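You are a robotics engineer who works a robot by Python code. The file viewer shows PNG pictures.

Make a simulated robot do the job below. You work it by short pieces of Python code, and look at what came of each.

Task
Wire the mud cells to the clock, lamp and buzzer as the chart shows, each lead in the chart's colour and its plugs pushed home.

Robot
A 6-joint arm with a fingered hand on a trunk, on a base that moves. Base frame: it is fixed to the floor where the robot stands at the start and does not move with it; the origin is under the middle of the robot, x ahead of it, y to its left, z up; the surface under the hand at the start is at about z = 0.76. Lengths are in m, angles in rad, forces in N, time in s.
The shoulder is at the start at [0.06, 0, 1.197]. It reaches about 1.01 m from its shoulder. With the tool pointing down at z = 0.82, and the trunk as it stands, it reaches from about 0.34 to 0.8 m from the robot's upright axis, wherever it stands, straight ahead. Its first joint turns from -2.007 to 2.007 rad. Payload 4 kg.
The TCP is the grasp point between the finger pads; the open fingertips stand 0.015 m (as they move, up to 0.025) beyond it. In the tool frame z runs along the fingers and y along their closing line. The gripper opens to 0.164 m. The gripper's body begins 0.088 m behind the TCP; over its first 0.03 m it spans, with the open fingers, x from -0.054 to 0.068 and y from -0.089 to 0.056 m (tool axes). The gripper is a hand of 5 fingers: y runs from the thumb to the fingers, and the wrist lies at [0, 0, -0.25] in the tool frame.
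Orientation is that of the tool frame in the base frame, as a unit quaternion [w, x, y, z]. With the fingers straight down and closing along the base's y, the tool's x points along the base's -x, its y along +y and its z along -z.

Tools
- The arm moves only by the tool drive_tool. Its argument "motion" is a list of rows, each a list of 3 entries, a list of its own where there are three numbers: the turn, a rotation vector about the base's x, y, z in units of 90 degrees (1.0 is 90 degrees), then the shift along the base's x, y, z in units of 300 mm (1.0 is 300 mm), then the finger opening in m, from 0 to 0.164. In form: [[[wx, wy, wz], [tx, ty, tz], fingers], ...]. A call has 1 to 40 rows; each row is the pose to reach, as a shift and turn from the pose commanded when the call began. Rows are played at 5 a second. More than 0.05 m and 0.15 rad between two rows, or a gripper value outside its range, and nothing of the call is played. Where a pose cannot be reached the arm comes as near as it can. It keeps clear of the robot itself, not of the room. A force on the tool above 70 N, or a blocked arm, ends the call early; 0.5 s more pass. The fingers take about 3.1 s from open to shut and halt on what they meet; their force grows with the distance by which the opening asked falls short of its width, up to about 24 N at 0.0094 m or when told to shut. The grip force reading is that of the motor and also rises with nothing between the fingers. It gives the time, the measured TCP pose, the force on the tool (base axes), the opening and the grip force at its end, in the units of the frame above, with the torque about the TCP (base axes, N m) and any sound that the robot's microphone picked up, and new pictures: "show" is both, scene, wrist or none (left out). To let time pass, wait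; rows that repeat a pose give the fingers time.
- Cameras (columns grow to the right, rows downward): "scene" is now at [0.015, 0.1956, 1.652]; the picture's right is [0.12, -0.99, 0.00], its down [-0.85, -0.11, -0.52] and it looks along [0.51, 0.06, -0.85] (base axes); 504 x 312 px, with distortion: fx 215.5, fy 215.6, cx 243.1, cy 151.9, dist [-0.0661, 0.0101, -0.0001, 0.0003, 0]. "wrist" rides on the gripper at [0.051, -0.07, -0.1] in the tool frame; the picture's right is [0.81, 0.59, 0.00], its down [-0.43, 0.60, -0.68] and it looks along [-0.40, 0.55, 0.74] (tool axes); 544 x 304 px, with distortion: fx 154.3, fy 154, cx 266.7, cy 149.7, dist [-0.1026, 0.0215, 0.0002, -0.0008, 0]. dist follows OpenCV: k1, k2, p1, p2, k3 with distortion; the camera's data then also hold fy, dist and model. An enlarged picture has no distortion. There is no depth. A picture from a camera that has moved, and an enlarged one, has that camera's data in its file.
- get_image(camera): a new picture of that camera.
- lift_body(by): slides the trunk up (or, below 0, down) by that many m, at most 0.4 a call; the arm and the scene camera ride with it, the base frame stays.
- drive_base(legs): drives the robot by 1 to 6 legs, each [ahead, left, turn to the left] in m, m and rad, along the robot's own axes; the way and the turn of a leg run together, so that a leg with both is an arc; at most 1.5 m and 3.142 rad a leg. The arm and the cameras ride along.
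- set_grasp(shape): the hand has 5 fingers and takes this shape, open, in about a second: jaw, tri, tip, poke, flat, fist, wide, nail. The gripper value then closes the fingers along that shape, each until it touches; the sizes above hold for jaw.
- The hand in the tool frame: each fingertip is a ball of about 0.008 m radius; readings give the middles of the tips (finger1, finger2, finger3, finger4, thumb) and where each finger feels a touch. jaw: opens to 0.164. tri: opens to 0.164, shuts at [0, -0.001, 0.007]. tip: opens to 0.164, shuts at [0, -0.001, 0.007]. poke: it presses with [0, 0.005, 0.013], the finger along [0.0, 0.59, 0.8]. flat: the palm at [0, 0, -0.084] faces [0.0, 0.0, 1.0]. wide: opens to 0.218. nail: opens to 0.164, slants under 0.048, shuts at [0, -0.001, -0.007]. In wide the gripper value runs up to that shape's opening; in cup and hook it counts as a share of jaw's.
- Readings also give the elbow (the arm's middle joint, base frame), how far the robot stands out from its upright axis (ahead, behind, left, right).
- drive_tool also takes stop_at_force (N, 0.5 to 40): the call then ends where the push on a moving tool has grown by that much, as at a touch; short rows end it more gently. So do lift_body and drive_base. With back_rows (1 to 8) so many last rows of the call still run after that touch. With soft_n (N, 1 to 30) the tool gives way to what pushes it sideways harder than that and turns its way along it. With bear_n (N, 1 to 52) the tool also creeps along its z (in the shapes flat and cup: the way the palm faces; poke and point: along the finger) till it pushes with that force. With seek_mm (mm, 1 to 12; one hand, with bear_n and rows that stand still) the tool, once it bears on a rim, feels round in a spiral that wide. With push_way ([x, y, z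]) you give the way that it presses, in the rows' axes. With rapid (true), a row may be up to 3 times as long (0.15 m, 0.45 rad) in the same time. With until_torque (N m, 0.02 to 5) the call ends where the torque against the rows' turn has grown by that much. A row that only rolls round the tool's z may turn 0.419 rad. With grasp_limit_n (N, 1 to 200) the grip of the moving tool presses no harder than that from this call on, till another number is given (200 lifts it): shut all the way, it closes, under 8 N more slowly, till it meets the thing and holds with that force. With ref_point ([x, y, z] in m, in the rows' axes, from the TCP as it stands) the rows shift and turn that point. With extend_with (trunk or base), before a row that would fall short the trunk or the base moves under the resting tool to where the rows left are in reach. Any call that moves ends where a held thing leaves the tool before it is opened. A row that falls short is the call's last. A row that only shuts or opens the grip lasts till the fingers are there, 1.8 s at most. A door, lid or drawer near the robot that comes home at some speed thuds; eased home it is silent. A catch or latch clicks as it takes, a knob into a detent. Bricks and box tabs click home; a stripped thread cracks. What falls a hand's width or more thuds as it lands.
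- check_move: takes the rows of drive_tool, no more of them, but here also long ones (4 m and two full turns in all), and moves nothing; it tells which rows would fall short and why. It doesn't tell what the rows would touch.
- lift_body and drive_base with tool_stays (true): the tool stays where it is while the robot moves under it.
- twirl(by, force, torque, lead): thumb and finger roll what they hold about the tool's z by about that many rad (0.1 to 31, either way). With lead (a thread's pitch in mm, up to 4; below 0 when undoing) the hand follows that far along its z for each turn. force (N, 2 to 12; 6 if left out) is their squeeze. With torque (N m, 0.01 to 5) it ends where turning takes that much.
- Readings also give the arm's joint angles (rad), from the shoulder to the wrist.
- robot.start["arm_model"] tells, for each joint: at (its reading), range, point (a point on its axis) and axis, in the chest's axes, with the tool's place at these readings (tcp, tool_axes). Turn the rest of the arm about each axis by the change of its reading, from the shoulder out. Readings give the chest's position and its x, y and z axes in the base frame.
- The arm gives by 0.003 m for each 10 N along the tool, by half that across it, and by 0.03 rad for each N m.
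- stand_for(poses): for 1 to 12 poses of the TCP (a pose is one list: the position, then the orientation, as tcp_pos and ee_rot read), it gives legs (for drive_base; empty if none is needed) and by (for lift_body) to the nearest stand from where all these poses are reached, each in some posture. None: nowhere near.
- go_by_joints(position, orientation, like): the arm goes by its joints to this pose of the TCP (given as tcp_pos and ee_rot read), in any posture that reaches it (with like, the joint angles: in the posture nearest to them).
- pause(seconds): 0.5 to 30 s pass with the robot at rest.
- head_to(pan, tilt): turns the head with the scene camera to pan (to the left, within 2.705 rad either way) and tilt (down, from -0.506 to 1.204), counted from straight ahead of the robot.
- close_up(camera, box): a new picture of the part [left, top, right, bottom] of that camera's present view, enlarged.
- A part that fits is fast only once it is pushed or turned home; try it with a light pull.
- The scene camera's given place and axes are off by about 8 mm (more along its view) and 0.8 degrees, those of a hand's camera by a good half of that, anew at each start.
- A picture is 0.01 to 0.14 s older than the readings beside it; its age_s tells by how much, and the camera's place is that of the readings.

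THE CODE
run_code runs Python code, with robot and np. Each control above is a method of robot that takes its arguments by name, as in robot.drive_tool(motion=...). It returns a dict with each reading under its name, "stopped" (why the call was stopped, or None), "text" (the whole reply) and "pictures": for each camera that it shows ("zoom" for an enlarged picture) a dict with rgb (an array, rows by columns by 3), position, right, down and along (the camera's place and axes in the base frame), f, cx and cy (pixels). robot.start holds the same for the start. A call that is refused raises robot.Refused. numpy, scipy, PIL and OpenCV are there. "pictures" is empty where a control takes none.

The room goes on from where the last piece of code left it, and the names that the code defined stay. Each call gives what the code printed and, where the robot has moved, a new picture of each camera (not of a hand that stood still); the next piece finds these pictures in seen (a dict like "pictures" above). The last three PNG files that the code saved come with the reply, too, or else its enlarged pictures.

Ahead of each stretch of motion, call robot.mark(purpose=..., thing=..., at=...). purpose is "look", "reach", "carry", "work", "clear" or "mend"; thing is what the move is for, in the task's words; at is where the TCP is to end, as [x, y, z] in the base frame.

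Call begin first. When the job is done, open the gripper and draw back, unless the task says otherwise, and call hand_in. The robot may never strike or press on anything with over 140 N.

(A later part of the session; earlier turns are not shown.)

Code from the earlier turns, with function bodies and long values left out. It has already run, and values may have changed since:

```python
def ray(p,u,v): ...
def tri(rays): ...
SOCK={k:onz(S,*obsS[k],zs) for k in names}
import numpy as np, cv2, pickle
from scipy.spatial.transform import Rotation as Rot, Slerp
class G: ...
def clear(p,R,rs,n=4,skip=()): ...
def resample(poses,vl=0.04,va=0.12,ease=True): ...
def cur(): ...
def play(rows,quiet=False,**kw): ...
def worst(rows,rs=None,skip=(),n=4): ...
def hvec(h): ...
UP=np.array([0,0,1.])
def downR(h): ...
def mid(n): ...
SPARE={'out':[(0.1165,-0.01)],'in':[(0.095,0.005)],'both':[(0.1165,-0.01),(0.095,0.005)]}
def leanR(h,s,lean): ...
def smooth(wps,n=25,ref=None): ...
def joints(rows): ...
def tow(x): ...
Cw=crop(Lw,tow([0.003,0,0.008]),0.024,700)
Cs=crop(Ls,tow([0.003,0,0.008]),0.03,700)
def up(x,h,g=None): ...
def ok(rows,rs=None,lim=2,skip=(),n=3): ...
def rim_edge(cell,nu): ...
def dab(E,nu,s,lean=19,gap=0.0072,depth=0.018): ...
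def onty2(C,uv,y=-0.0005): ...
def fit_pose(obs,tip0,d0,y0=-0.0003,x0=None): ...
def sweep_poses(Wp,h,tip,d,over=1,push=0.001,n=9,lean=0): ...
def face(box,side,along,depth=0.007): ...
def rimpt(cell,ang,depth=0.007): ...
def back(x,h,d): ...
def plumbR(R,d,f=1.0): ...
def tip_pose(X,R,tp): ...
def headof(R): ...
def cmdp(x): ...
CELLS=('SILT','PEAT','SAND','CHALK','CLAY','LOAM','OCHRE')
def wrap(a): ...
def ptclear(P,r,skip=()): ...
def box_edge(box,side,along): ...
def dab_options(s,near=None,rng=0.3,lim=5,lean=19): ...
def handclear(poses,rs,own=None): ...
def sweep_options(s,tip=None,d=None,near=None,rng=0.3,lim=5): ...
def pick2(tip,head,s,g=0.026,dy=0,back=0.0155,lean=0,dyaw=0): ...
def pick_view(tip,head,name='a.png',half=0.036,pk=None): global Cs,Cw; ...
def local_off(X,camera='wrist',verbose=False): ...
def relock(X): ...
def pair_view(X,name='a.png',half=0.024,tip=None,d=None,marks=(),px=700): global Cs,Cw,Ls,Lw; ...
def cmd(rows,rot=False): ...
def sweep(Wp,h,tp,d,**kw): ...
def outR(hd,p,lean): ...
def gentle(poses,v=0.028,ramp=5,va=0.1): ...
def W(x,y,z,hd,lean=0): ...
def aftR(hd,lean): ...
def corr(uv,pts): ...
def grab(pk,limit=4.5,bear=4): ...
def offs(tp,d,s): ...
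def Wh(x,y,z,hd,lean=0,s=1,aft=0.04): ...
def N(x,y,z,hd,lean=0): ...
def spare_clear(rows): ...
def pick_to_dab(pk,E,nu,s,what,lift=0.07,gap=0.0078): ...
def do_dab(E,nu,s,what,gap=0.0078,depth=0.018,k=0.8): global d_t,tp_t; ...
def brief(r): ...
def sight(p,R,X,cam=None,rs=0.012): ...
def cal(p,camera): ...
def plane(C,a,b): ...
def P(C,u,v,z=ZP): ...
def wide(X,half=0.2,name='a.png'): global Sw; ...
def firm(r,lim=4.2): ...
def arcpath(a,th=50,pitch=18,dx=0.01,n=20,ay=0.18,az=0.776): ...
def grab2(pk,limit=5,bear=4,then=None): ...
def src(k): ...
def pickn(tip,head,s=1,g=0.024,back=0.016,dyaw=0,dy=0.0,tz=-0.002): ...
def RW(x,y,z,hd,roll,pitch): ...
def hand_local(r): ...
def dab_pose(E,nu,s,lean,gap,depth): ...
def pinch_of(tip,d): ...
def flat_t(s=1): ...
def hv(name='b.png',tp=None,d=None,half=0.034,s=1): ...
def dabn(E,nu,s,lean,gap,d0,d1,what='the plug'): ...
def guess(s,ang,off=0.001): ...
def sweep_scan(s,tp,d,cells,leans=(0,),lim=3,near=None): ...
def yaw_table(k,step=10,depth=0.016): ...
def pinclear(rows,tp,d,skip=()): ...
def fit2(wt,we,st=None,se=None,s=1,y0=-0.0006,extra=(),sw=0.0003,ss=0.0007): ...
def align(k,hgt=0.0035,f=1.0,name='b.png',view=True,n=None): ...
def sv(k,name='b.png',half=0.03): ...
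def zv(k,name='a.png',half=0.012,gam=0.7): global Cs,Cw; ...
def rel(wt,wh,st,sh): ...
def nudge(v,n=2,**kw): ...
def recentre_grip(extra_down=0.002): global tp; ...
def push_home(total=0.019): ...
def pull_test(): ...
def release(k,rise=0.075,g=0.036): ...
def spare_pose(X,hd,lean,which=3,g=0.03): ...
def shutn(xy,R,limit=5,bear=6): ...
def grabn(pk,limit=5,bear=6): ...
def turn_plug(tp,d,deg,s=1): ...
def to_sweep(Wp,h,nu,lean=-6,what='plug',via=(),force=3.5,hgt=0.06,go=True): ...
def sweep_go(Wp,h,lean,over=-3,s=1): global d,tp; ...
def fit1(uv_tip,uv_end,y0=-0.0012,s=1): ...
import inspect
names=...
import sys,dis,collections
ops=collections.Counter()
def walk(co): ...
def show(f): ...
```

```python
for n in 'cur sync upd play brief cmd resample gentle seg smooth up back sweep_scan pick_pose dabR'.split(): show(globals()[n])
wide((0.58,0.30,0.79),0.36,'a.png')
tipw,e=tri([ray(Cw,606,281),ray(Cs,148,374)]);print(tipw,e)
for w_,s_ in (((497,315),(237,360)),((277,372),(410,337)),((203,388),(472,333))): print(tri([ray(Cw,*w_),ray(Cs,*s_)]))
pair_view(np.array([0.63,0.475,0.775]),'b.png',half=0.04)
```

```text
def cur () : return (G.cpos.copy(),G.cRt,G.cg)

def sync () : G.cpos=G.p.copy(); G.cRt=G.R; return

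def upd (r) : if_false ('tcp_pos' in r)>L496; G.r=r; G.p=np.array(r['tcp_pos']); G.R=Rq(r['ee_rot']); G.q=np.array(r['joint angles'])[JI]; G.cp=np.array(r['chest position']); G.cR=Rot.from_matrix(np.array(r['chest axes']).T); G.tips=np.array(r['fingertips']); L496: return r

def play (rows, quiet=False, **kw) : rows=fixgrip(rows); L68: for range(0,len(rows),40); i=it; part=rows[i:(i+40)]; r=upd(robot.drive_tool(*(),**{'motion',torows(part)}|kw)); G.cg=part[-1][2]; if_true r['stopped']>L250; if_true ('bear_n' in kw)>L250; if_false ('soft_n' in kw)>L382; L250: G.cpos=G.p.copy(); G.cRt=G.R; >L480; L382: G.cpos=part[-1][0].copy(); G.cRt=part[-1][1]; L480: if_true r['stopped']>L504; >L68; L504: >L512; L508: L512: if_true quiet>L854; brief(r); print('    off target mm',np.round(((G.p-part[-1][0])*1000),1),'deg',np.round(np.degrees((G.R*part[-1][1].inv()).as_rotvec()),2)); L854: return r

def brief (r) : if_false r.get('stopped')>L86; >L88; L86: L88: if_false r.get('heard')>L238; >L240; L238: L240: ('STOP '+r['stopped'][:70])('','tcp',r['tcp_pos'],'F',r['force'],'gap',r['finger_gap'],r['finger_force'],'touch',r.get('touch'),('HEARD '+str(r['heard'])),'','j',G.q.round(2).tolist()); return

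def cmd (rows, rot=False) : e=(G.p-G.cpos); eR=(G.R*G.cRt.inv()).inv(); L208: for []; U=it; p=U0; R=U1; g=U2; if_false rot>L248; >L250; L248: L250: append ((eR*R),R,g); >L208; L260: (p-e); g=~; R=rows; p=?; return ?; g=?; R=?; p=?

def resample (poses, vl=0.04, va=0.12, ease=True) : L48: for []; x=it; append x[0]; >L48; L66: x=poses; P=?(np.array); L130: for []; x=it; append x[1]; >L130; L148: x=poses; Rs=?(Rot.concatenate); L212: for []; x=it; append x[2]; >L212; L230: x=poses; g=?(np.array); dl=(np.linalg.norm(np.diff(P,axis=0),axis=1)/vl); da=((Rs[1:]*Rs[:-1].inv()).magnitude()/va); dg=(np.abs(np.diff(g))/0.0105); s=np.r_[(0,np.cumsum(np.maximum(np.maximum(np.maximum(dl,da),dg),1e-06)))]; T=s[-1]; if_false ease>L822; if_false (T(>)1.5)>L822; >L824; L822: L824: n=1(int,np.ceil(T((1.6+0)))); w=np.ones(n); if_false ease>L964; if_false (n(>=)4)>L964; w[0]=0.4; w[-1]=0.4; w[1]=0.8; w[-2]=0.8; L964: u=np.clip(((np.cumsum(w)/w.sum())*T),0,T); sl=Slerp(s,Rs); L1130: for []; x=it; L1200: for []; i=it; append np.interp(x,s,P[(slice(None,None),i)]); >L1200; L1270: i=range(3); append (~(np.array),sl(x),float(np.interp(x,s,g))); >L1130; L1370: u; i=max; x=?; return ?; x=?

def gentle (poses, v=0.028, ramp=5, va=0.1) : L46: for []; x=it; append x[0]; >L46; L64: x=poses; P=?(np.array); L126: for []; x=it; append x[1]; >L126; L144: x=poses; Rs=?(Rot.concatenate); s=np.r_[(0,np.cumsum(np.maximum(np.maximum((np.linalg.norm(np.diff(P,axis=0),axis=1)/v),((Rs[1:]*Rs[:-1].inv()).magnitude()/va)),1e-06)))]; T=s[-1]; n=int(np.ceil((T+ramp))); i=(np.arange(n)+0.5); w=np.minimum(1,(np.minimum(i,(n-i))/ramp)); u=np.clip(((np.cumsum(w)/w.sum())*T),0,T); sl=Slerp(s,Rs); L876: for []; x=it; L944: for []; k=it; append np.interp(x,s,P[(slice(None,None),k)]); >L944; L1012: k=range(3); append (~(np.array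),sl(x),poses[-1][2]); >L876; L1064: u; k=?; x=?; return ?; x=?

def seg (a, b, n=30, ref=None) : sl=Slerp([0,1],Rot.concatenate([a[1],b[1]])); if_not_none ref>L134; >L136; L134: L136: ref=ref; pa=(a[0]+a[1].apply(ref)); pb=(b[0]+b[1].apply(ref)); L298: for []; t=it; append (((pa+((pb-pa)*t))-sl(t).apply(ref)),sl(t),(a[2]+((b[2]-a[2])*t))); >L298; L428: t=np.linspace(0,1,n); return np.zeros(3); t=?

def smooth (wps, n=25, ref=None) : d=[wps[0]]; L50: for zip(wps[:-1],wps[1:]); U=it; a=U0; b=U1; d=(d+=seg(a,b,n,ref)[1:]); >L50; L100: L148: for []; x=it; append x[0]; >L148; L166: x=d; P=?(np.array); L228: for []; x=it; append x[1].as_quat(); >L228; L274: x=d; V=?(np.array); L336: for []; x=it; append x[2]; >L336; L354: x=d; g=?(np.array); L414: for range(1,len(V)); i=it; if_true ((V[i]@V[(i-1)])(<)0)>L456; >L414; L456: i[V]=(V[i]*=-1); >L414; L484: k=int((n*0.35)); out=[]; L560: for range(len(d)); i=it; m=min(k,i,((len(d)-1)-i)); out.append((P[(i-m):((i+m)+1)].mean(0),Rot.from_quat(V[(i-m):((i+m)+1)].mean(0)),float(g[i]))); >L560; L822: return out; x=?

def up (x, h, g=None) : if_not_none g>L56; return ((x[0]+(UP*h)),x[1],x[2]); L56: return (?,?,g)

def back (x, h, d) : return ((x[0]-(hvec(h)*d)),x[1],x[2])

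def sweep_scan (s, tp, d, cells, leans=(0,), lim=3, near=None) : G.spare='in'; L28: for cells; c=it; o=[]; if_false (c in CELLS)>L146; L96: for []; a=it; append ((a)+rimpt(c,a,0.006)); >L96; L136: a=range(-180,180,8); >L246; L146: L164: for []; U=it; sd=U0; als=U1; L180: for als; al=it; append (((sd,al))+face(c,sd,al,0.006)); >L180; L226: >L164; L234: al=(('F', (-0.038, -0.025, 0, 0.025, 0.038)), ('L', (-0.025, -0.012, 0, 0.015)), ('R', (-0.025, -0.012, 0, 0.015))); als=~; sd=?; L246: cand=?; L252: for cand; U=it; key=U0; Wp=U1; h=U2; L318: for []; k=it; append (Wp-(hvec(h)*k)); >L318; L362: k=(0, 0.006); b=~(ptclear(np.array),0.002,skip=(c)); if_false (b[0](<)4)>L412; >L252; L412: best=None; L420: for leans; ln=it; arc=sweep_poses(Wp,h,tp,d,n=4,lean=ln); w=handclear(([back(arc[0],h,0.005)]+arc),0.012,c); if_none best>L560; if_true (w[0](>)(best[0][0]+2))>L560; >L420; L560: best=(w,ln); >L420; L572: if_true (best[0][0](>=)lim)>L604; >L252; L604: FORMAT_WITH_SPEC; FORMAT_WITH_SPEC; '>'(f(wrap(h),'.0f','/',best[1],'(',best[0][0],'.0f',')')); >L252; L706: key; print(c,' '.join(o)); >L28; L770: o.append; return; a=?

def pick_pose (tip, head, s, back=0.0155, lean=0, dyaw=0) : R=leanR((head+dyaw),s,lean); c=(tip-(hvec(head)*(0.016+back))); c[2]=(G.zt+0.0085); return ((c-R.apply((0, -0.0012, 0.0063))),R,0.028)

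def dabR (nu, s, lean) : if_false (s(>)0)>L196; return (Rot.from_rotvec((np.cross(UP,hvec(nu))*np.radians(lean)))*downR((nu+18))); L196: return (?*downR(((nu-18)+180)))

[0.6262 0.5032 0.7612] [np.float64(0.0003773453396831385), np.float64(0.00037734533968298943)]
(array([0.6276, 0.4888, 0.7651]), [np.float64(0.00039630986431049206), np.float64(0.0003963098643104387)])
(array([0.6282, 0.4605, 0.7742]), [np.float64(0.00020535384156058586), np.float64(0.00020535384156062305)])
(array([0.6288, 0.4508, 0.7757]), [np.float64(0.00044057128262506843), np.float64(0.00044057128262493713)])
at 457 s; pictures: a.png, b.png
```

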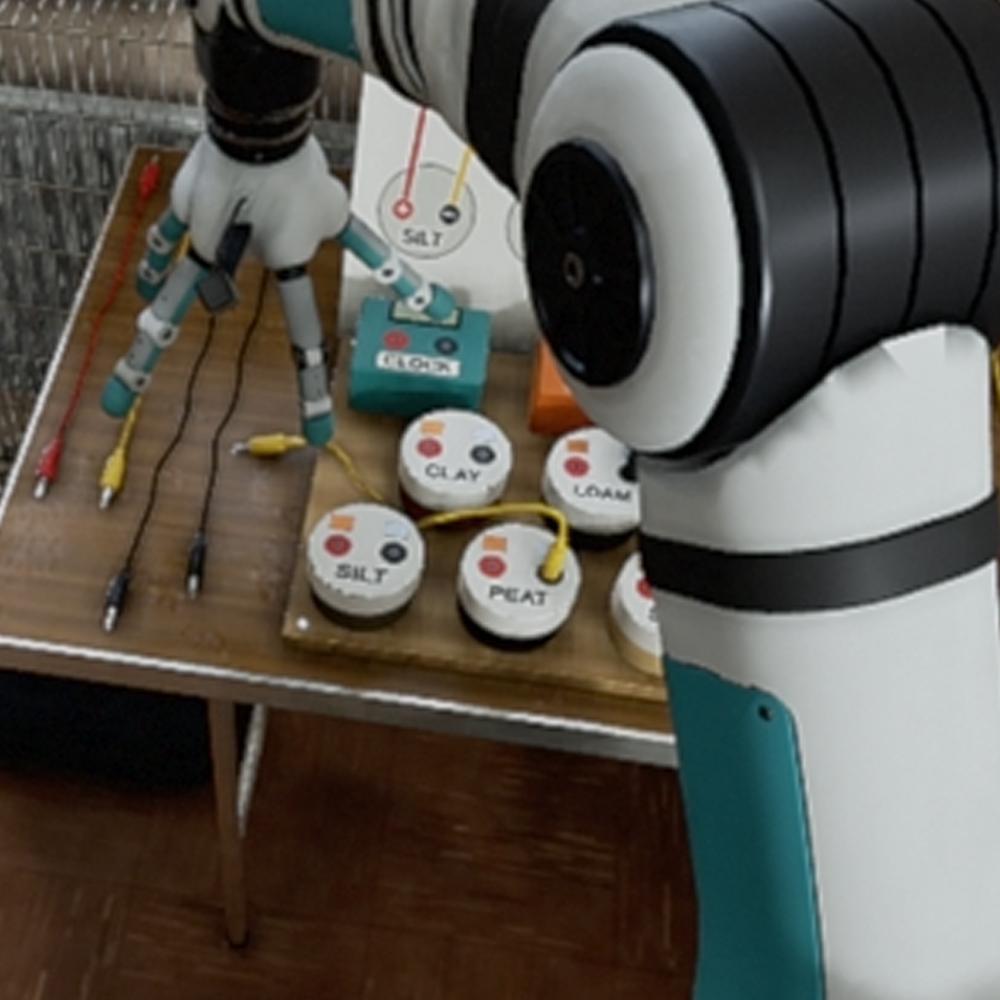

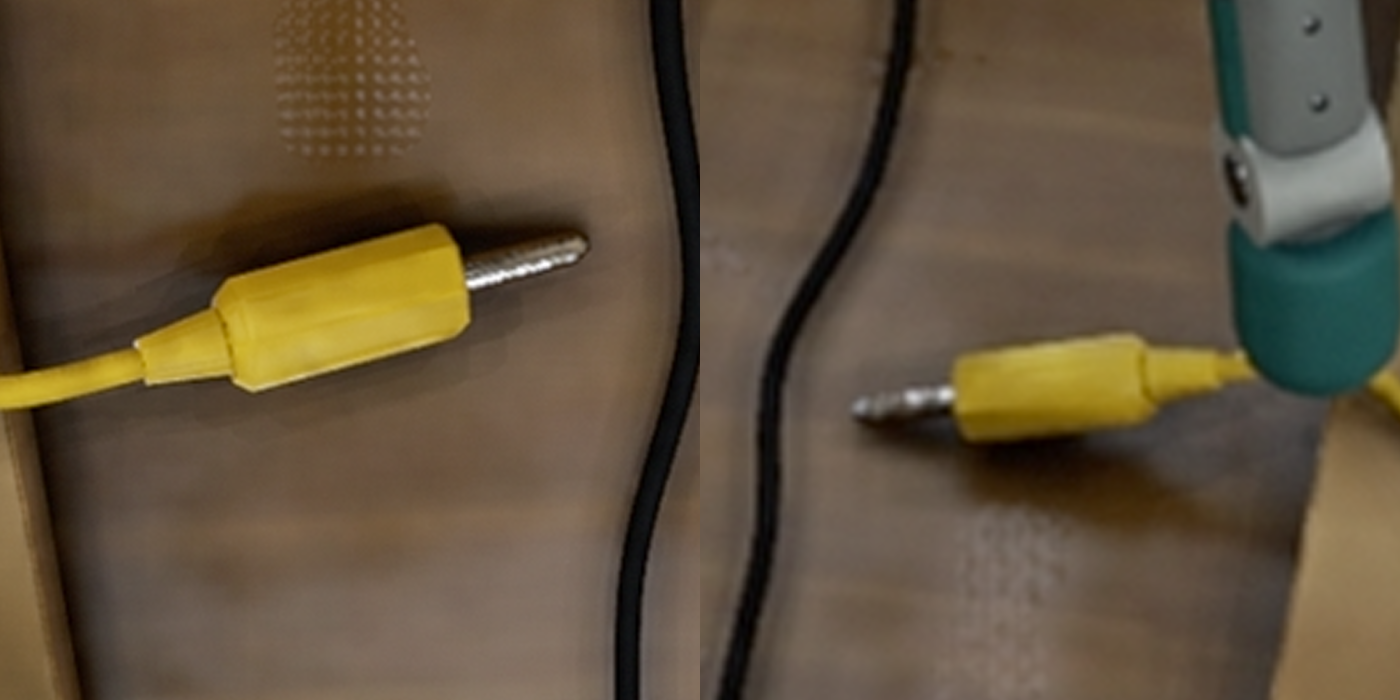

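```python
pts=[]
for w_,s_ in (((588,243),(853,409)),((465,277),(957,398)),((222,342),(1150,372)),((141,363),(1222,368))):
    X,e=tri([ray(Cw,*w_),ray(Cs,s_[0]-700,s_[1])]);pts.append(X);print(X.round(4),np.round(e[0]*1000,2))
print({c:mid(c).round(4).tolist() for c in list(CELLS)+['CLOCK','LAMP','BUZZER']})
for n in ('hand_spheres','handclear','sdf_all','joints','fixgrip'): show(globals()[n])
cP=pts[1]+(pts[2]-pts[1])*0.5;print(cP)
for sp in ('out','in'):
  G.spare=sp
  for hd in range(93,135,4):
    o=[]
    for lean in (0,3,6):
        R=leanR(hd,1,lean);p=np.r_[cP[:2],0.7722]-R.apply([0,-0.0012,0.0063])
        o.append(clear(p,R,0.021,2,skip=('tips',)))
    print(sp,hd,o)
```

```text
[0.6252 0.5032 0.7635] 0.04
[0.6266 0.4884 0.7665] 0.33
[0.6275 0.4604 0.7751] 0.18
[0.6292 0.4506 0.7754] 0.51
{'SILT': [0.5016, 0.3902, 0.821], 'PEAT': [0.4976, 0.2867, 0.821], 'SAND': [0.4936, 0.1833, 0.821], 'CHALK': [0.4898, 0.08, 0.821], 'CLAY': [0.5952, 0.335, 0.821], 'LOAM': [0.5913, 0.2315, 0.821], 'OCHRE': [0.5872, 0.128, 0.821], 'CLOCK': [0.6983, 0.3671, 0.821], 'LAMP': [0.693, 0.2278, 0.821], 'BUZZER': [0.6876, 0.0883, 0.821]}
def hand_spheres (p, R, r) : U=hand_local(r); C=U0; Rr=U1; L=U2; return ((np.asarray(p)+R.apply(C)),Rr,L)

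def handclear (poses, rs, own=None) : best=(99, '', ''); L10: for poses; U=it; p=U0; R=U1; g=U2; U=hand_spheres(p,R,rs); C=U0; Rr=U1; L=U2; L96: for []; l=it; append l.startswith('tip'); >L96; L138: l=L; tipm=~(np.array); L206: for sdf_all(C).items(); U=it; k=U0; d=U1; d=(d-Rr); if_false (k(==)own)>L290; d=np.where((tipm|(d>0.001)),9,d); L290: i=d.argmin(); if_true ((d[i]*1000)(<)best[0])>L354; >L206; L354: best=(round((float(d[i])*1000),1),k,L[i]); >L206; L420: >L10; L428: return best; l=?

def sdf_all (C) : D={}; D['table']=np.where((C[(slice(None,None),0)]>0.4),(C[(slice(None,None),2)]-G.zt),np.hypot((0.4-C[(slice(None,None),0)]),np.maximum((C[(slice(None,None),2)]-G.zt),0))); MAKE_FUNCTION; ext=<code>; ex=unit((SOCK['SILT+']-SOCK['CHALK-'])); ey=ex; ex=np.array([ey[1],-ey[0],0]); MAKE_FUNCTION; SET_FUNCTION_ATTRIBUTE; box=<code>; L432: for ('SILT', 'PEAT', 'SAND', 'CHALK', 'CLAY', 'LOAM', 'OCHRE'); n=it; c=((SOCK[(n+'+')]+SOCK[(n+'-')])/2); D[n]=ext((np.linalg.norm((C-c)[(slice(None,None),slice(None,2))],axis=1)-0.0395),(C[(slice(None,None),2)]-c[2])); >L432; L632: L640: for ('CLOCK', 'LAMP', 'BUZZER'); n=it; c=((SOCK[(n+'+')]+SOCK[(n+'-')])/2); D[n]=box((c+(ex*0.002)),0.041,0.05,c[2]); if_true (n(!=)'CLOCK')>L760; >L640; L760: if_false (n(==)'BUZZER')>L874; >L876; L874: L876: if_false (n(==)'BUZZER')>L924; >L926; L924: L926: D[(n+'top')]=(0.012-0.008)((C[(slice(None,None),2)]-c[2]),(0.008-0.016)); >L640; L954: np.linalg.norm(((C-c)-(ex*0.029))[(slice(None,None),slice(None,2))],axis=1); c=((SOCK['LOAM+']+SOCK['LOAM-'])/2); D['board']=box((c+(ex*0.005)),0.152,0.204,(G.zt+0.0135)); c=(((SOCK['LAMP+']+SOCK['LAMP-'])/2)+(ex*0.085)); nn=((-ex*np.cos(np.radians(30)))+np.array((0, 0, 0.5))); D['chart']=ext((np.abs(((C-c)@ey))-0.21),((C-c)@nn)); D['supply']=box(np.array((0.73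, -0.385, 0)),0.13,0.125,(G.zt+0.12)); L1494: for G.done; k=it; D[('plug '+k)]=ext((np.linalg.norm((C-SOCK[k])[(slice(None,None),slice(None,2))],axis=1)-0.007),((C[(slice(None,None),2)]-SOCK[k][2])-0.045)); >L1494; L1680: L1746: for getattr(G,'cables',{}).items(); U=it; k=U0; P=U1; D[('cable '+k)]=(np.linalg.norm((C[(slice(None,None),None)]-P[None]),axis=2).min(1)-0.002); >L1746; L1894: return D

def joints (rows) : q=G.q.copy(); Q=[]; E=0; L74: for rows; U=it; p=U0; R=U1; g=U2; U=ik(p,R,q); q=U0; e=U1; Q.append(q); E=max(E,e); >L74; L174: Q=np.array(Q); return dict(err=round(E,4),step=np.abs(np.diff(np.r_[([G.q],Q)],axis=0)).max(0).round(2).tolist(),j6=(Q[(slice(None,None),4)].min().round(2),Q[(slice(None,None),4)].max().round(2)),j7=(Q[(slice(None,None),5)].min().round(2),Q[(slice(None,None),5)].max().round(2)),end=Q[-1].round(2).tolist())

def fixgrip (rows) : out=[]; last=G.cg; L60: for enumerate(rows); U=it; i=U0; U=U1; p=U0; R=U1; g=U2; gf=rows[-1][2]; if_true (abs((g-last))(<)0.0035)>L182; if_false (0(<)abs((gf-g)))>L178; if_false (abs((gf-g))(<)0.0035)>L226; >L182; L178: >L226; L182: if_false (i(<)(len(rows)-1))>L222; >L224; L222: L224: g=gf; L226: out.append((p,R,g)); last=g; >L60; L272: last; return out

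[0.6271 0.4744 0.7708]
out 93 [[(-20.9, 'CLAY', 'spare3'), (6.0, 'board', 'spare3')], [(-19.9, 'CLAY', 'spare3'), (11.8, 'board', 'spare3')], [(-18.6, 'CLAY', 'spare3'), (7.8, 'table', 'spare0')]]
out 97 [[(-20.5, 'CLAY', 'spare3'), (6.0, 'board', 'spare3')], [(-19.7, 'CLAY', 'spare3'), (11.8, 'board', 'spare3')], [(-18.5, 'CLAY', 'spare3'), (7.8, 'table', 'spare0')]]
out 101 [[(-17.5, 'CLAY', 'spare3'), (6.0, 'board', 'spare3')], [(-16.8, 'CLAY', 'spare3'), (11.8, 'board', 'spare3')], [(-15.9, 'CLAY', 'spare3'), (7.8, 'table', 'spare0')]]
out 105 [[(-12.3, 'CLAY', 'spare3'), (6.0, 'board', 'spare3')], [(-11.9, 'CLAY', 'spare3'), (11.8, 'board', 'spare3')], [(-11.3, 'CLAY', 'spare3'), (7.8, 'table', 'spare0')]]
out 109 [[(-5.9, 'CLAY', 'spare3'), (6.0, 'board', 'spare3')], [(-5.7, 'CLAY', 'spare3'), (11.8, 'board', 'spare3')], [(-5.3, 'CLAY', 'spare3'), (7.8, 'table', 'spare0')]]
out 113 [[(1.3, 'CLAY', 'spare3'), (6.0, 'board', 'spare3')], [(1.4, 'CLAY', 'spare3'), (11.8, 'board', 'spare3')], [(1.5, 'CLAY', 'spare3'), (7.8, 'table', 'spare0')]]
out 117 [[(4.2, 'CLOCK', 'spare3'), (6.0, 'board', 'spare3')], [(4.6, 'CLOCK', 'spare3'), (8.9, 'CLAY', 'spare3')], [(5.3, 'CLOCK', 'spare3'), (7.8, 'table', 'spare0')]]
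out 121 [[(-3.7, 'CLOCK', 'spare3'), (6.0, 'board', 'spare3')], [(-3.2, 'CLOCK', 'spare3'), (11.8, 'board', 'spare3')], [(-2.5, 'CLOCK', 'spare3'), (7.8, 'table', 'spare0')]]
out 125 [[(-11.4, 'CLOCK', 'spare3'), (6.0, 'board', 'spare3')], [(-10.8, 'CLOCK', 'spare3'), (11.8, 'board', 'spare3')], [(-10.0, 'CLOCK', 'spare3'), (7.8, 'table', 'spare0')]]
out 129 [[(-19.0, 'CLOCK', 'spare3'), (6.0, 'board', 'spare3')], [(-18.3, 'CLOCK', 'spare3'), (11.8, 'board', 'spare3')], [(-17.4, 'CLOCK', 'spare3'), (7.8, 'table', 'spare0')]]
out 133 [[(-26.3, 'CLOCK', 'spare3'), (6.0, 'board', 'spare3')], [(-25.6, 'CLOCK', 'spare3'), (11.8, 'board', 'spare3')], [(-24.6, 'CLOCK', 'spare3'), (7.8, 'table', 'spare0')]]
in 93 [[(-9.0, 'board', 'spare3'), (-6.5, 'CLAY', 'spare3')], [(-6.1, 'CLAY', 'spare3'), (-4.3, 'board', 'spare3')], [(-5.4, 'CLAY', 'spare3'), (-5.0, 'table', 'spare0')]]
in 97 [[(-9.0, 'board', 'spare3'), (-6.3, 'CLAY', 'spare3')], [(-5.9, 'CLAY', 'spare3'), (-4.3, 'board', 'spare3')], [(-5.3, 'CLAY', 'spare3'), (-5.0, 'table', 'spare0')]]
in 101 [[(-9.0, 'board', 'spare3'), (-4.4, 'CLAY', 'spare3')], [(-4.3, 'board', 'spare3'), (-4.1, 'CLAY', 'spare3')], [(-5.0, 'table', 'spare0'), (-3.5, 'CLAY', 'spare3')]]
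in 105 [[(-9.0, 'board', 'spare3'), (-1.1, 'CLAY', 'spare3')], [(-4.3, 'board', 'spare3'), (-0.8, 'CLAY', 'spare3')], [(-5.0, 'table', 'spare0'), (-0.4, 'CLAY', 'spare3')]]
in 109 [[(-9.0, 'board', 'spare3'), (3.4, 'CLAY', 'spare3')], [(-4.3, 'board', 'spare3'), (-0.2, 'table', 'spare0')], [(-5.0, 'table', 'spare0'), (0.4, 'board', 'spare3')]]
in 113 [[(-9.0, 'board', 'spare3'), (4.5, 'table', 'spare0')], [(-4.3, 'board', 'spare3'), (-0.2, 'table', 'spare0')], [(-5.0, 'table', 'spare0'), (0.4, 'board', 'spare3')]]
in 117 [[(-9.0, 'board', 'spare3'), (4.5, 'table', 'spare0')], [(-4.3, 'board', 'spare3'), (-0.2, 'table', 'spare0')], [(-5.0, 'table', 'spare0'), (0.4, 'board', 'spare3')]]
in 121 [[(-9.0, 'board', 'spare3'), (0.1, 'CLOCK', 'spare3')], [(-4.3, 'board', 'spare3'), (-0.2, 'table', 'spare0')], [(-5.0, 'table', 'spare0'), (0.4, 'board', 'spare3')]]
in 125 [[(-9.0, 'board', 'spare3'), (-6.7, 'CLOCK', 'spare3')], [(-6.4, 'CLOCK', 'spare3'), (-4.3, 'board', 'spare3')], [(-6.0, 'CLOCK', 'spare3'), (-5.0, 'table', 'spare0')]]
in 129 [[(-13.3, 'CLOCK', 'spare3'), (-9.0, 'board', 'spare3')], [(-13.0, 'CLOCK', 'spare3'), (-4.3, 'board', 'spare3')], [(-12.5, 'CLOCK', 'spare3'), (-5.0, 'table', 'spare0')]]
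in 133 [[(-19.6, 'CLOCK', 'spare3'), (-9.0, 'board', 'spare3')], [(-19.3, 'CLOCK', 'spare3'), (-4.3, 'board', 'spare3')], [(-18.9, 'CLOCK', 'spare3'), (-5.0, 'table', 'spare0')]]
at 457 s; pictures: none, as the robot has not moved
```

```python
R=leanR(115,1,2)
c=np.r_[cP[0],cP[1]+0.0005,0.7720]
pk=(c-R.apply([0,-0.0012,0.0063]),R,0.032)
a=cur()
pp=resample(smooth([a,up(pk,0.075,0.07),up(pk,0.016)]),vl=0.02)
G.spare='out'
print(ok(pp,skip=('tips',)))
robot.mark(purpose='reach',thing='free plug of the yellow lead',at=[float(v) for v in pk[0]])
r=play(pp,stop_at_force=6)
print(G.tips.tolist())
relock(c)
pair_view(c,'b.png',half=0.04,marks=[pk[0]+pk[1].apply(t) for t in G.tips[[1,2,4]]])
```

```text
15 rows [(5.3, 'CLAY', 'spare3', 13), (8.5, 'CLOCK', 'spare3', 13), (25.2, 'board', 'tip4', 14)] {'err': 0.0, 'step': [0.0, 0.02, 0.01, 0.0, 0.03, 0.01], 'j6': (0.98, 1.15), 'j7': (-0.04, 0.07), 'end': [-0.48, 0.79, 1.37, -0.04, 0.98, 0.07]}
True
462.0  tcp [0.6292, 0.4766, 0.7952] F [0.2, -0.7, -0.9] gap 0.0339 0.1 touch None  j [-0.48, 0.78, 1.38, -0.04, 0.98, 0.07]
    off target mm [1.1 1.  0.9] deg [ 0.05 -0.21  0.17]
[[0.1117, -0.0364, -0.01], [0.0143, 0.0186, 0.0057], [-0.0138, 0.0183, 0.0064], [-0.1098, -0.0357, -0.008], [0.0001, -0.0223, 0.006]]
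ow [0.9 0.6 0. ] os [-1.   0.7  0. ]
at 462 s; pictures: scene, wrist, b.png
```

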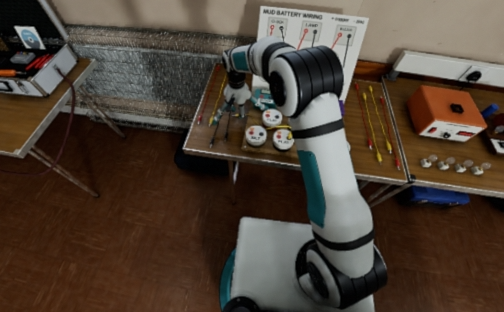

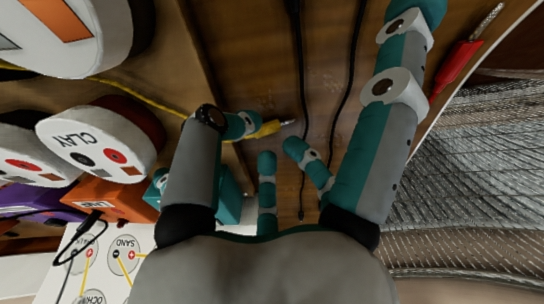

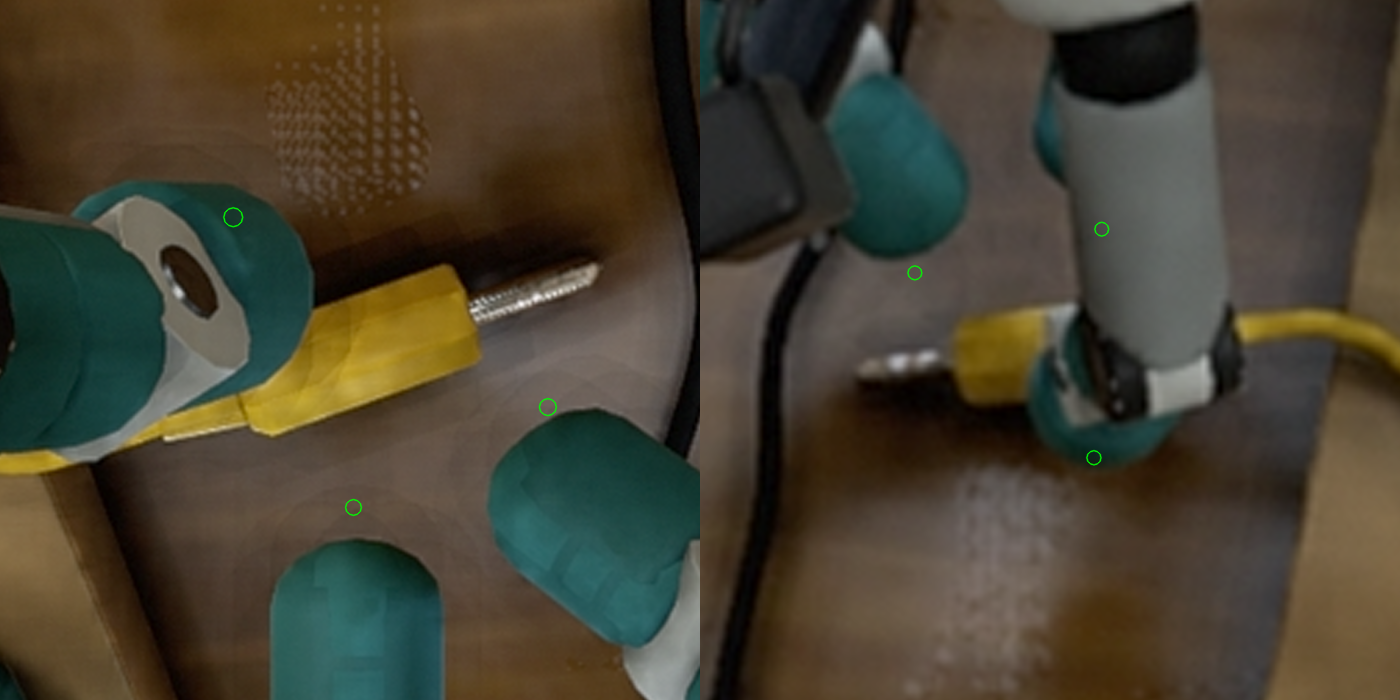

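```python
pk2=up(pk,-0.0007)
r=play([up(pk2,0.008),up(pk2,0.002),pk2,(pk2[0],pk2[1],0.0),(pk2[0],pk2[1],0.0)],grasp_limit_n=4.5)
print(G.tips.tolist(),tow(G.tips)[:,2])
pair_view(c,'b.png',half=0.04)
```

```text
464.3  tcp [0.628, 0.4772, 0.7768] F [-0.5, -0.5, 0.6] gap 0.0104 4.4 touch [None, [0.0059, 0.0057, 0.0087], [-0.0051, 0.0051, 0.0072], None, [-0.0013, -0.0074, 0.0075]]  j [-0.48, 0.81, 1.38, -0.04, 0.95, 0.07]
    off target mm [-0.1  1.6 -0.8] deg [ 0.05 -0.21  0.17]
[[0.1073, -0.0355, -0.0065], [0.0085, 0.0104, 0.0061], [-0.0068, 0.01, 0.007], [-0.104, -0.0343, -0.0026], [-0.0002, -0.0125, 0.0059]] [0.7793 0.7704 0.7701 0.783  0.7709]
at 464 s; pictures: scene, wrist, b.png
```

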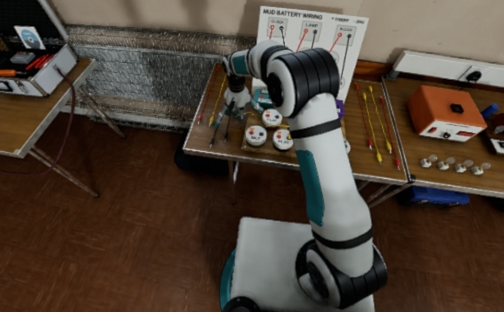

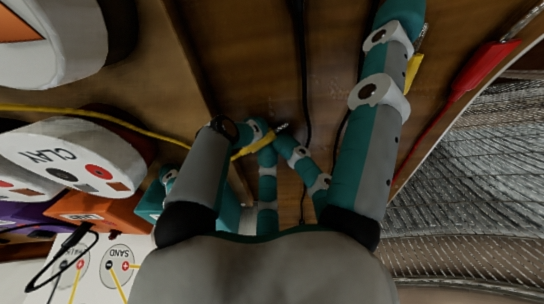

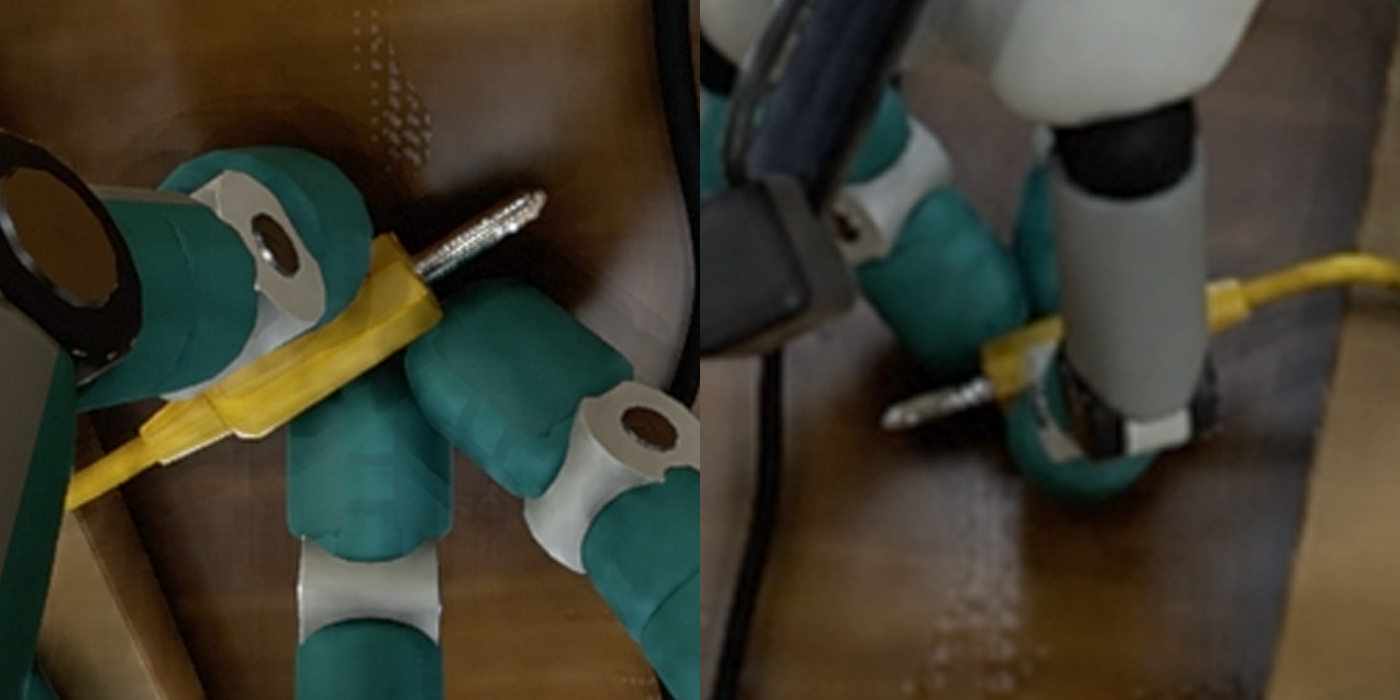

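```python
tp,d=guess(1,15)
tp,d=fit2((543,197),(152,447),(884,420),(1247,298))
print(tow(tp))
SPARE['in']=[(0.104,-0.002),(0.100,0.002)]
sweep_scan(1,tp,d,['SILT','CLAY','PEAT','CLOCK'],leans=(0,8,14,20),lim=1)
show(hand_local)
```

```text
tip [ 0.0242 -0.0004  0.0142] down 10.0 side 3.3 pinch [-0.0006 -0.0019  0.0098] to tip 0.0252 offs 3.6 res 2.3
[0.6176 0.4985 0.7617]
SILT 
CLAY 
PEAT 
CLOCK ('F', 0.025)>-2/0(2) ('F', 0.038)>-2/14(20) ('R', -0.025)>88/20(6)
def hand_local (r) : key=(round(float(r),3),G.spare,G.tz); if_false (key in _H)>L144; return _H[key]; L144: C=[]; Rr=[]; L=[]; L186: for enumerate(AZ); U=it; i=U0; a=U1; sp=(i in (0, 3)); if_false sp>L314; L278: for []; s=it; append finger2d(*s,**); >L278; L304: s=SPARE[G.spare]; >L398; L314: L398: L400: for [finger2d(max((key[0]-0.001),0.013),G.tz)]; J=it; L428: for enumerate(((6, 0.01), (4, 0.009), (3, 0.0085))); U=it; j=U0; U=U1; n=U0; rad=U1; L502: for np.linspace(0,1,(n+1))[1:]; s=it; c=(J[j]+((J[(j+1)]-J[j])*s)); C.append([(c[0]*np.cos(a)),(c[0]*np.sin(a)),c[1]]); Rr.append(rad); if_false sp>L772; >L802; L772: if_false (j(==)2)>L794; >L802; L794: L802: ('tip%d'%i)(('fin%d'%i)); >L502; L816: ('spare%d'%i); >L428; L824: L.append; >L400; L832: >L186; L842: L850: for ((-0.1, 0.04, 0.018), (-0.122, 0.04, 0.018), (-0.16, 0.022, 0.02), (-0.2, 0.025, 0.025), (-0.25, 0.03, 0.03)); U=it; z=U0; rr=U1; sr=U2; L940: for np.linspace(0,(2*np.pi),15,endpoint=False); a=it; C.append([(rr*np.cos(a)),(rr*np.sin(a)),z]); Rr.append(sr); if_false (z(>)-0.13)>L1144; >L1146; L1144: L1146: 'palm'('wrist'); >L940; L1160: L.append; >L850; L1168: C=(C+=[(0.056, -0.077, -0.111),(0.042, -0.058, -0.125)]); Rr=(Rr+=[0.021,0.012]); L=(L+=['cam','cam']); _H[key]=(np.array(C),np.array(Rr),L); return _H[key]; s=~
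at 464 s; pictures: none, as the robot has not moved
```

```python
R=leanR(115,1,3.5)
c2=c-hvec(115)*0.006; c2[2]=0.7690
pk=(c2-R.apply([0,-0.0012,0.0063]),R,0.026)
G.spare='out';print(clear(pk[0],R,0.021,3,skip=('tips',)))
robot.mark(purpose='mend',thing='free plug of the yellow lead: pinch it nearer its middle',at=[float(v) for v in pk[0]])
a=cur()
r=play([(a[0],a[1],0.026),up(pk,0.003),up(pk,-0.001),up(pk,-0.004)],stop_at_force=3.5)
print(tow(G.tips)[:,2])
pair_view(c,'b.png',half=0.04)
```

```text
[(5.2, 'CLAY', 'spare3'), (6.0, 'CLOCK', 'spare3'), (9.5, 'board', 'spare3')]
466.7 STOP stopped in row 4: the force on the tool changed by as much as was aske tcp [0.6294, 0.4716, 0.7766] F [0.3, 0.4, 1.7] gap 0.0261 0.1 touch [None, [0.0157, 0.0135, 0.0154], None, None, [0.0052, -0.0216, 0.0162]]  j [-0.48, 0.81, 1.38, -0.08, 0.95, 0.09]
    off target mm [-1.1  1.2  5.3] deg [ 0.02 -0.04  0.32]
[0.7799 0.7691 0.7696 0.7934 0.7702]
at 467 s; pictures: scene, wrist, b.png
```

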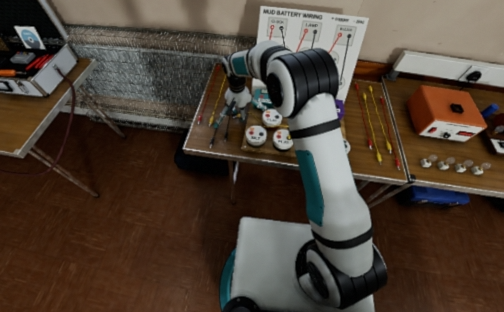

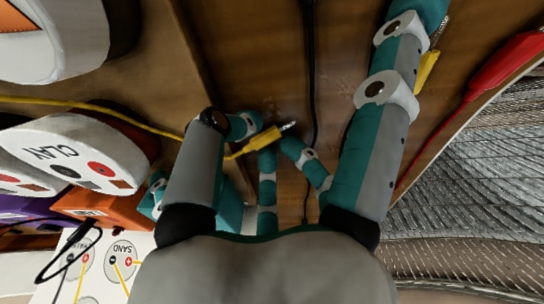

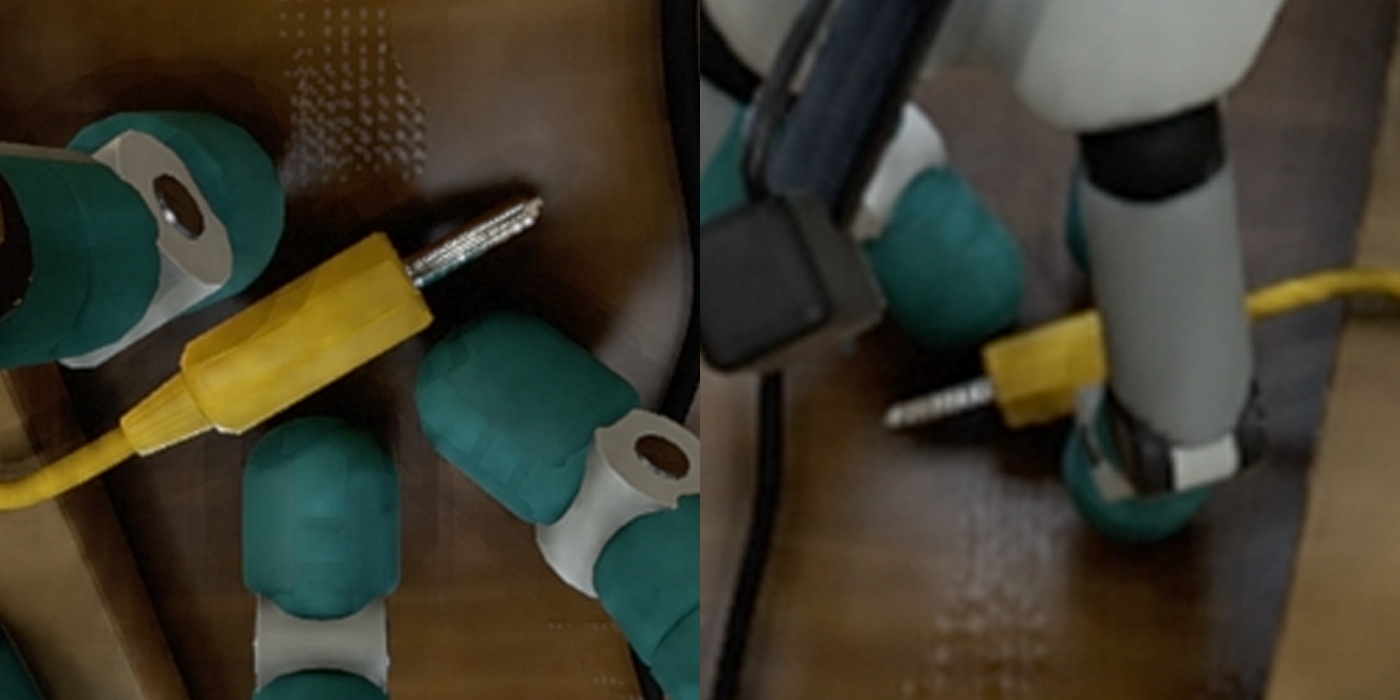

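```python
robot.mark(purpose='reach',thing='free plug of the yellow lead',at=[float(v) for v in pk[0]])
good=shutn(pk[0][:2],pk[1],limit=4.5,bear=5)
print(G.tips.tolist())
tp,d=guess(1,8)
hv('b.png',tp,d)
```

```text
shut 468.2 gap 0.0108 4.2 z [0.7746 0.7693 0.7704 0.7884 0.7705] [None, [0.0077, 0.0064, 0.0095], [-0.0051, 0.0044, 0.0059], None, [0.0009, -0.0093, 0.0099]] [0.03, 0.28, 4.72]
   eased 469.5 gap 0.0104 force 4.4 [[0.007, 0.0056, 0.0068], [-0.0059, 0.0044, 0.0062], [0.0, -0.008, 0.0064]] GOOD
[[0.0985, -0.0312, 0.0017], [0.008, 0.0109, 0.0064], [-0.007, 0.0102, 0.0067], [-0.0961, -0.0315, 0.0007], [-0.0005, -0.0141, 0.0061]]
at 470 s; pictures: scene, wrist, b.png
```

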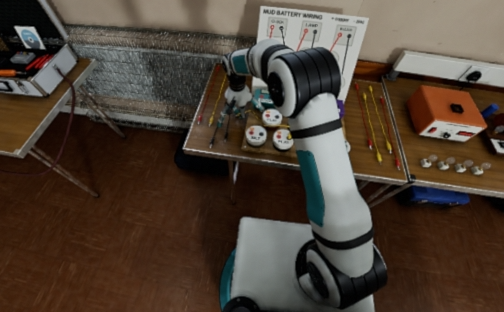

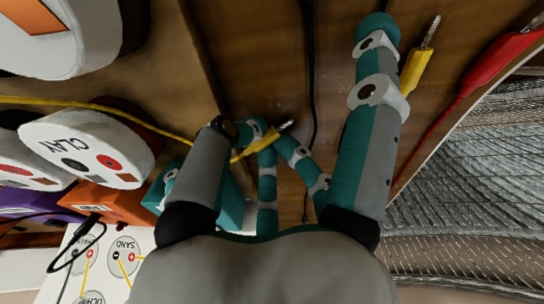

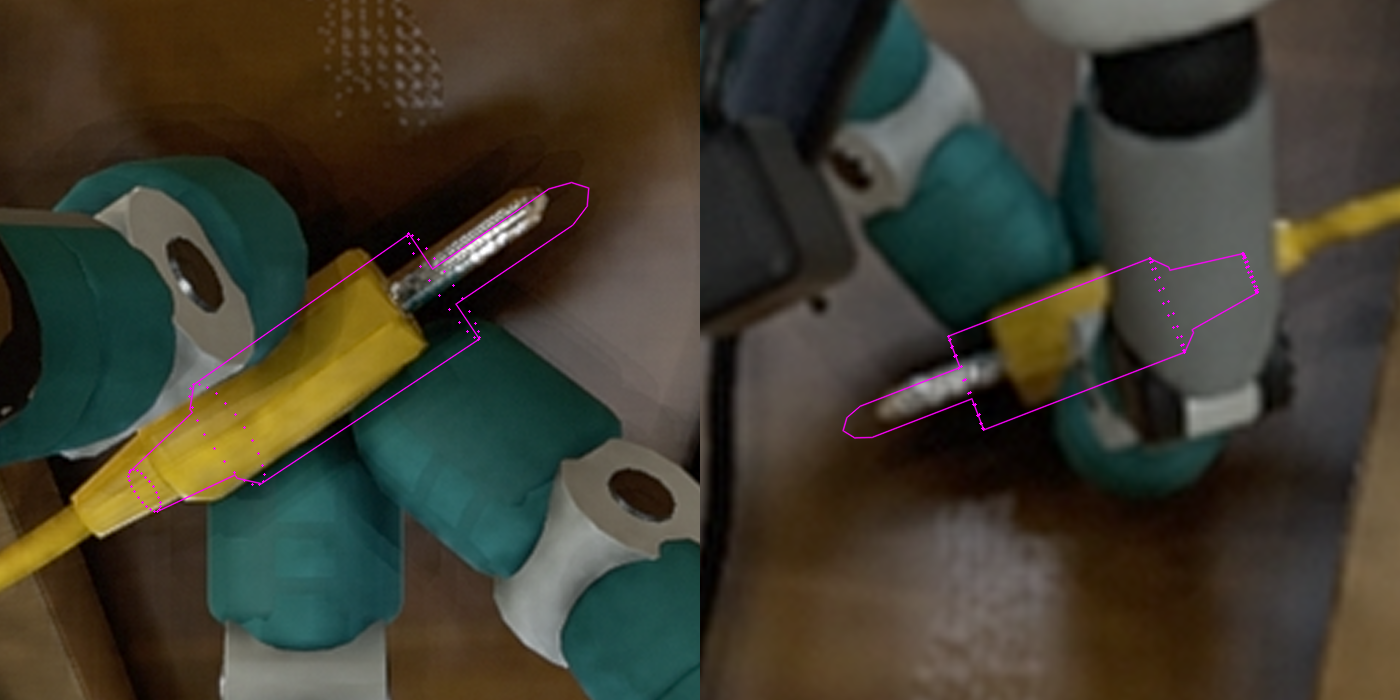

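```python
tp,d=fit2((541,194),(88,517),(880,413),(1300,240))
SPARE['in']=[(0.102,0.001),(0.095,0.005)]
G.spare='in'
for nu in (70,80,90,97,105):
    E=rim_edge('SILT',nu)
    print(nu,[handclear([dab_pose(E,nu,1,lean,0.0085,0.016)],0.012,'SILT') for lean in (14,17,19,22)])
for ang in (20,28,36,44,52,-60):
    Wp,h=rimpt('SILT',ang,0.007)
    t2,d2=turn_plug(tp,d,32)
    arc=sweep_poses(Wp,h,t2,d2,n=4,lean=-6)
    print(ang,handclear([back(arc[0],h,0.005)]+arc,0.012,'SILT'))
```

```text
tip [ 0.0288 -0.0035  0.0105] down 7.8 side -1.5 pinch [-0.0002 -0.0027  0.0065] to tip 0.0292 offs 0.1 res 2.6
70 [(17.7, 'PEAT', 'spare3'), (15.5, 'table', 'spare0'), (12.6, 'table', 'spare0'), (8.3, 'table', 'spare0')]
80 [(15.1, 'PEAT', 'spare3'), (15.5, 'table', 'spare0'), (12.6, 'table', 'spare0'), (8.3, 'table', 'spare0')]
90 [(14.5, 'PEAT', 'spare3'), (15.5, 'table', 'spare0'), (12.6, 'table', 'spare0'), (8.3, 'table', 'spare0')]
97 [(15.3, 'PEAT', 'spare3'), (15.5, 'table', 'spare0'), (12.6, 'table', 'spare0'), (8.3, 'table', 'spare0')]
105 [(17.4, 'PEAT', 'spare3'), (15.5, 'table', 'spare0'), (12.6, 'table', 'spare0'), (8.3, 'table', 'spare0')]
20 (-5.7, 'CLOCK', 'spare3')
28 (10.4, 'CLOCK', 'spare3')
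36 (21.4, 'PEAT', 'spare0')
44 (18.0, 'PEAT', 'spare0')
52 (16.4, 'PEAT', 'spare0')
-60 (-5.7, 'LOAM', 'spare3')
at 470 s; pictures: none, as the robot has not moved
```

```python
def arc_for(cell,ang,beta,lean,depth=0.007,n=5,over=-3):
    Wp,h=rimpt(cell,ang,depth);h=h+beta
    return Wp,h,sweep_poses(Wp,h,tp,d,n=n,lean=lean,over=over)
G.spare='in'
for ang in (150,160,170,180,190):
    o=[]
    for beta in (0,10,20,30):
        Wp,h,arc=arc_for('SILT',ang,beta,16)
        w=handclear([back(arc[0],h,0.005)]+arc,0.012,None); j=joints(arc)
        o.append((round(wrap(h)),w[0],w[1],w[2],float(j['j6'][1]),float(j['err'])))
    print(ang,o)
yaw_table('SAND+',step=15)
for hd in range(-60,240,15):
    p=SOCK['SAND+']+UP*(0.036+G.tz)
    print(hd,sight(p,downR(hd),SOCK['SAND+']+UP*0.003),end=' | ')
```

```text
150 [(-30, -14.0, 'SILT', 'spare0', 0.98, 0.0), (-20, -9.0, 'SILT', 'spare0', 1.01, 0.0), (-10, -3.0, 'SILT', 'spare0', 1.04, 0.0), (0, 2.3, 'SILT', 'tip1', 1.07, 0.0)]
160 [(-20, -14.0, 'SILT', 'spare0', 1.01, 0.0), (-10, -9.0, 'SILT', 'spare0', 1.04, 0.0), (0, -3.0, 'SILT', 'spare0', 1.06, 0.0), (10, 2.3, 'SILT', 'tip1', 1.08, 0.0)]
170 [(-10, -14.0, 'SILT', 'spare0', 1.03, 0.0), (0, -9.0, 'SILT', 'spare0', 1.06, 0.0), (10, -3.0, 'SILT', 'spare0', 1.07, 0.0), (20, 2.3, 'SILT', 'tip1', 1.08, 0.0)]
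180 [(0, -14.0, 'SILT', 'spare0', 1.05, 0.0), (10, -9.0, 'SILT', 'spare0', 1.07, 0.0), (20, -3.0, 'SILT', 'spare0', 1.08, 0.0), (30, 2.3, 'SILT', 'tip1', 1.08, 0.0)]
190 [(10, -14.0, 'SILT', 'spare0', 1.07, 0.0), (20, -9.0, 'SILT', 'spare0', 1.08, 0.0), (30, -3.0, 'SILT', 'spare0', 1.08, 0.0), (40, 2.3, 'SILT', 'tip1', 1.07, 0.0)]
SAND+ -180:8 -165:-1 -150:-6 -135:8 -120:8 -105:8 -90:8 -75:6 -60:8 -45:8 -30:8 -15:-10 0:4 15:8 30:8 45:8 60:8 75:7 90:8 105:8 120:8 135:8 150:8 165:8
-60 (2, 'fin2') | -45 (5, 'tip2') | -30 (8, 'tip2') | -15 (6, 'spare3') | 0 (-6, 'spare3') | 15 (9, 'tip4') | 30 (7, 'tip4') | 45 (4, 'tip4') | 60 (1, 'fin4') | 75 (0, 'fin4') | 90 (3, 'tip4') | 105 (-2, 'cam') | 120 (9, 'tip4') | 135 (-2, 'spare0') | 150 (1, 'spare0') | 165 (8, 'tip1') | 180 (5, 'tip1') | 195 (3, 'tip1') | 210 (0, 'fin1') | 225 (1, 'fin1') |
at 470 s; pictures: none, as the robot has not moved
```

```python
SRC={}
def define(s):
    exec(s,globals()); SRC[s.split('def ')[1].split('(')[0]]=s
define('''
def arc2(Wp,h,tp,d,lean,over=-3,drift=0.004,push=0.0005,n=11,s=1):
    """one arc of the pinch round the pin's end on a wall; the hand's lean fades on the way"""
    pc=pinch_of(tp,d);v=tp-pc
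    R0=downR(h+np.degrees(np.arctan2(v[1],v[0])))
    rho=np.linalg.norm(v)-0.002
    a0=np.degrees(np.arcsin(v[2]/np.linalg.norm(v)))+lean
    out=[]
    for u in np.linspace(0,1,n):
        ph=np.radians(a0+(90+over-a0)*u)
        R=Rot.from_rotvec(np.cross(UP,hvec(h))*np.radians(lean*min(1,max(0,1.25-1.5*u))))*R0
        c=Wp+hvec(h)*push*min(1,4*u)-UP*drift*max(0,1-3*u)+rho*(-np.cos(ph)*hvec(h)+np.sin(ph)*UP)
        out.append((c-R.apply(pc),R,0.0))
    return out
''')
Wp,h=face('CLOCK','F',0.035,0.007);print(Wp,h)
arc=arc2(Wp,h,tp,d,21)
pre=back(arc[0],h,0.006)
print(handclear([pre]+arc,0.012,None),joints([pre]+arc))
a=cur()
wps=[a,(np.array([a[0][0],a[0][1],0.835]),leanR(115,1,7),0.0),(np.array([0.628,0.468,0.868]),leanR(85,1,14),0.0),(np.array([0.625,0.435,0.868]),leanR(25,1,18),0.0),up(pre,0.022),pre]
pp=resample(smooth(wps),vl=0.025,va=0.12)
print(len(pp),joints(pp),worst(pp[1:],rs=0.012),pinclear(pp[2:],tp,d))
print(sight(pre[0],pre[1],Wp))
```

```text
[0.6607 0.4035 0.814 ] -2.1930711761285036
(-1.5, 'CLOCK', 'spare0') {'err': 0.0604, 'step': [0.18, 0.09, 0.24, 0.2, 0.46, 1.82], 'j6': (np.float64(1.07), np.float64(1.41)), 'j7': (np.float64(1.9), np.float64(1.98)), 'end': [-0.34, 0.72, 1.35, 0.0, 1.07, 1.97]}
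22 {'err': 0.0723, 'step': [0.02, 0.03, 0.04, 0.04, 0.06, 0.13], 'j6': (np.float64(0.98), np.float64(1.41)), 'j7': (np.float64(0.1), np.float64(1.91)), 'end': [-0.3, 0.89, 1.14, 0.12, 1.41, 1.91]} [(-1.5, 'CLOCK', 'spare0', 20), (10.0, 'CLAY', 'spare3', 0), (10.5, 'board', 'spare0', 20), (24.0, 'table', 'spare0', 20)] (4.0, 'CLOCK', 18)
(9, 'tip1')
at 470 s; pictures: none, as the robot has not moved
```

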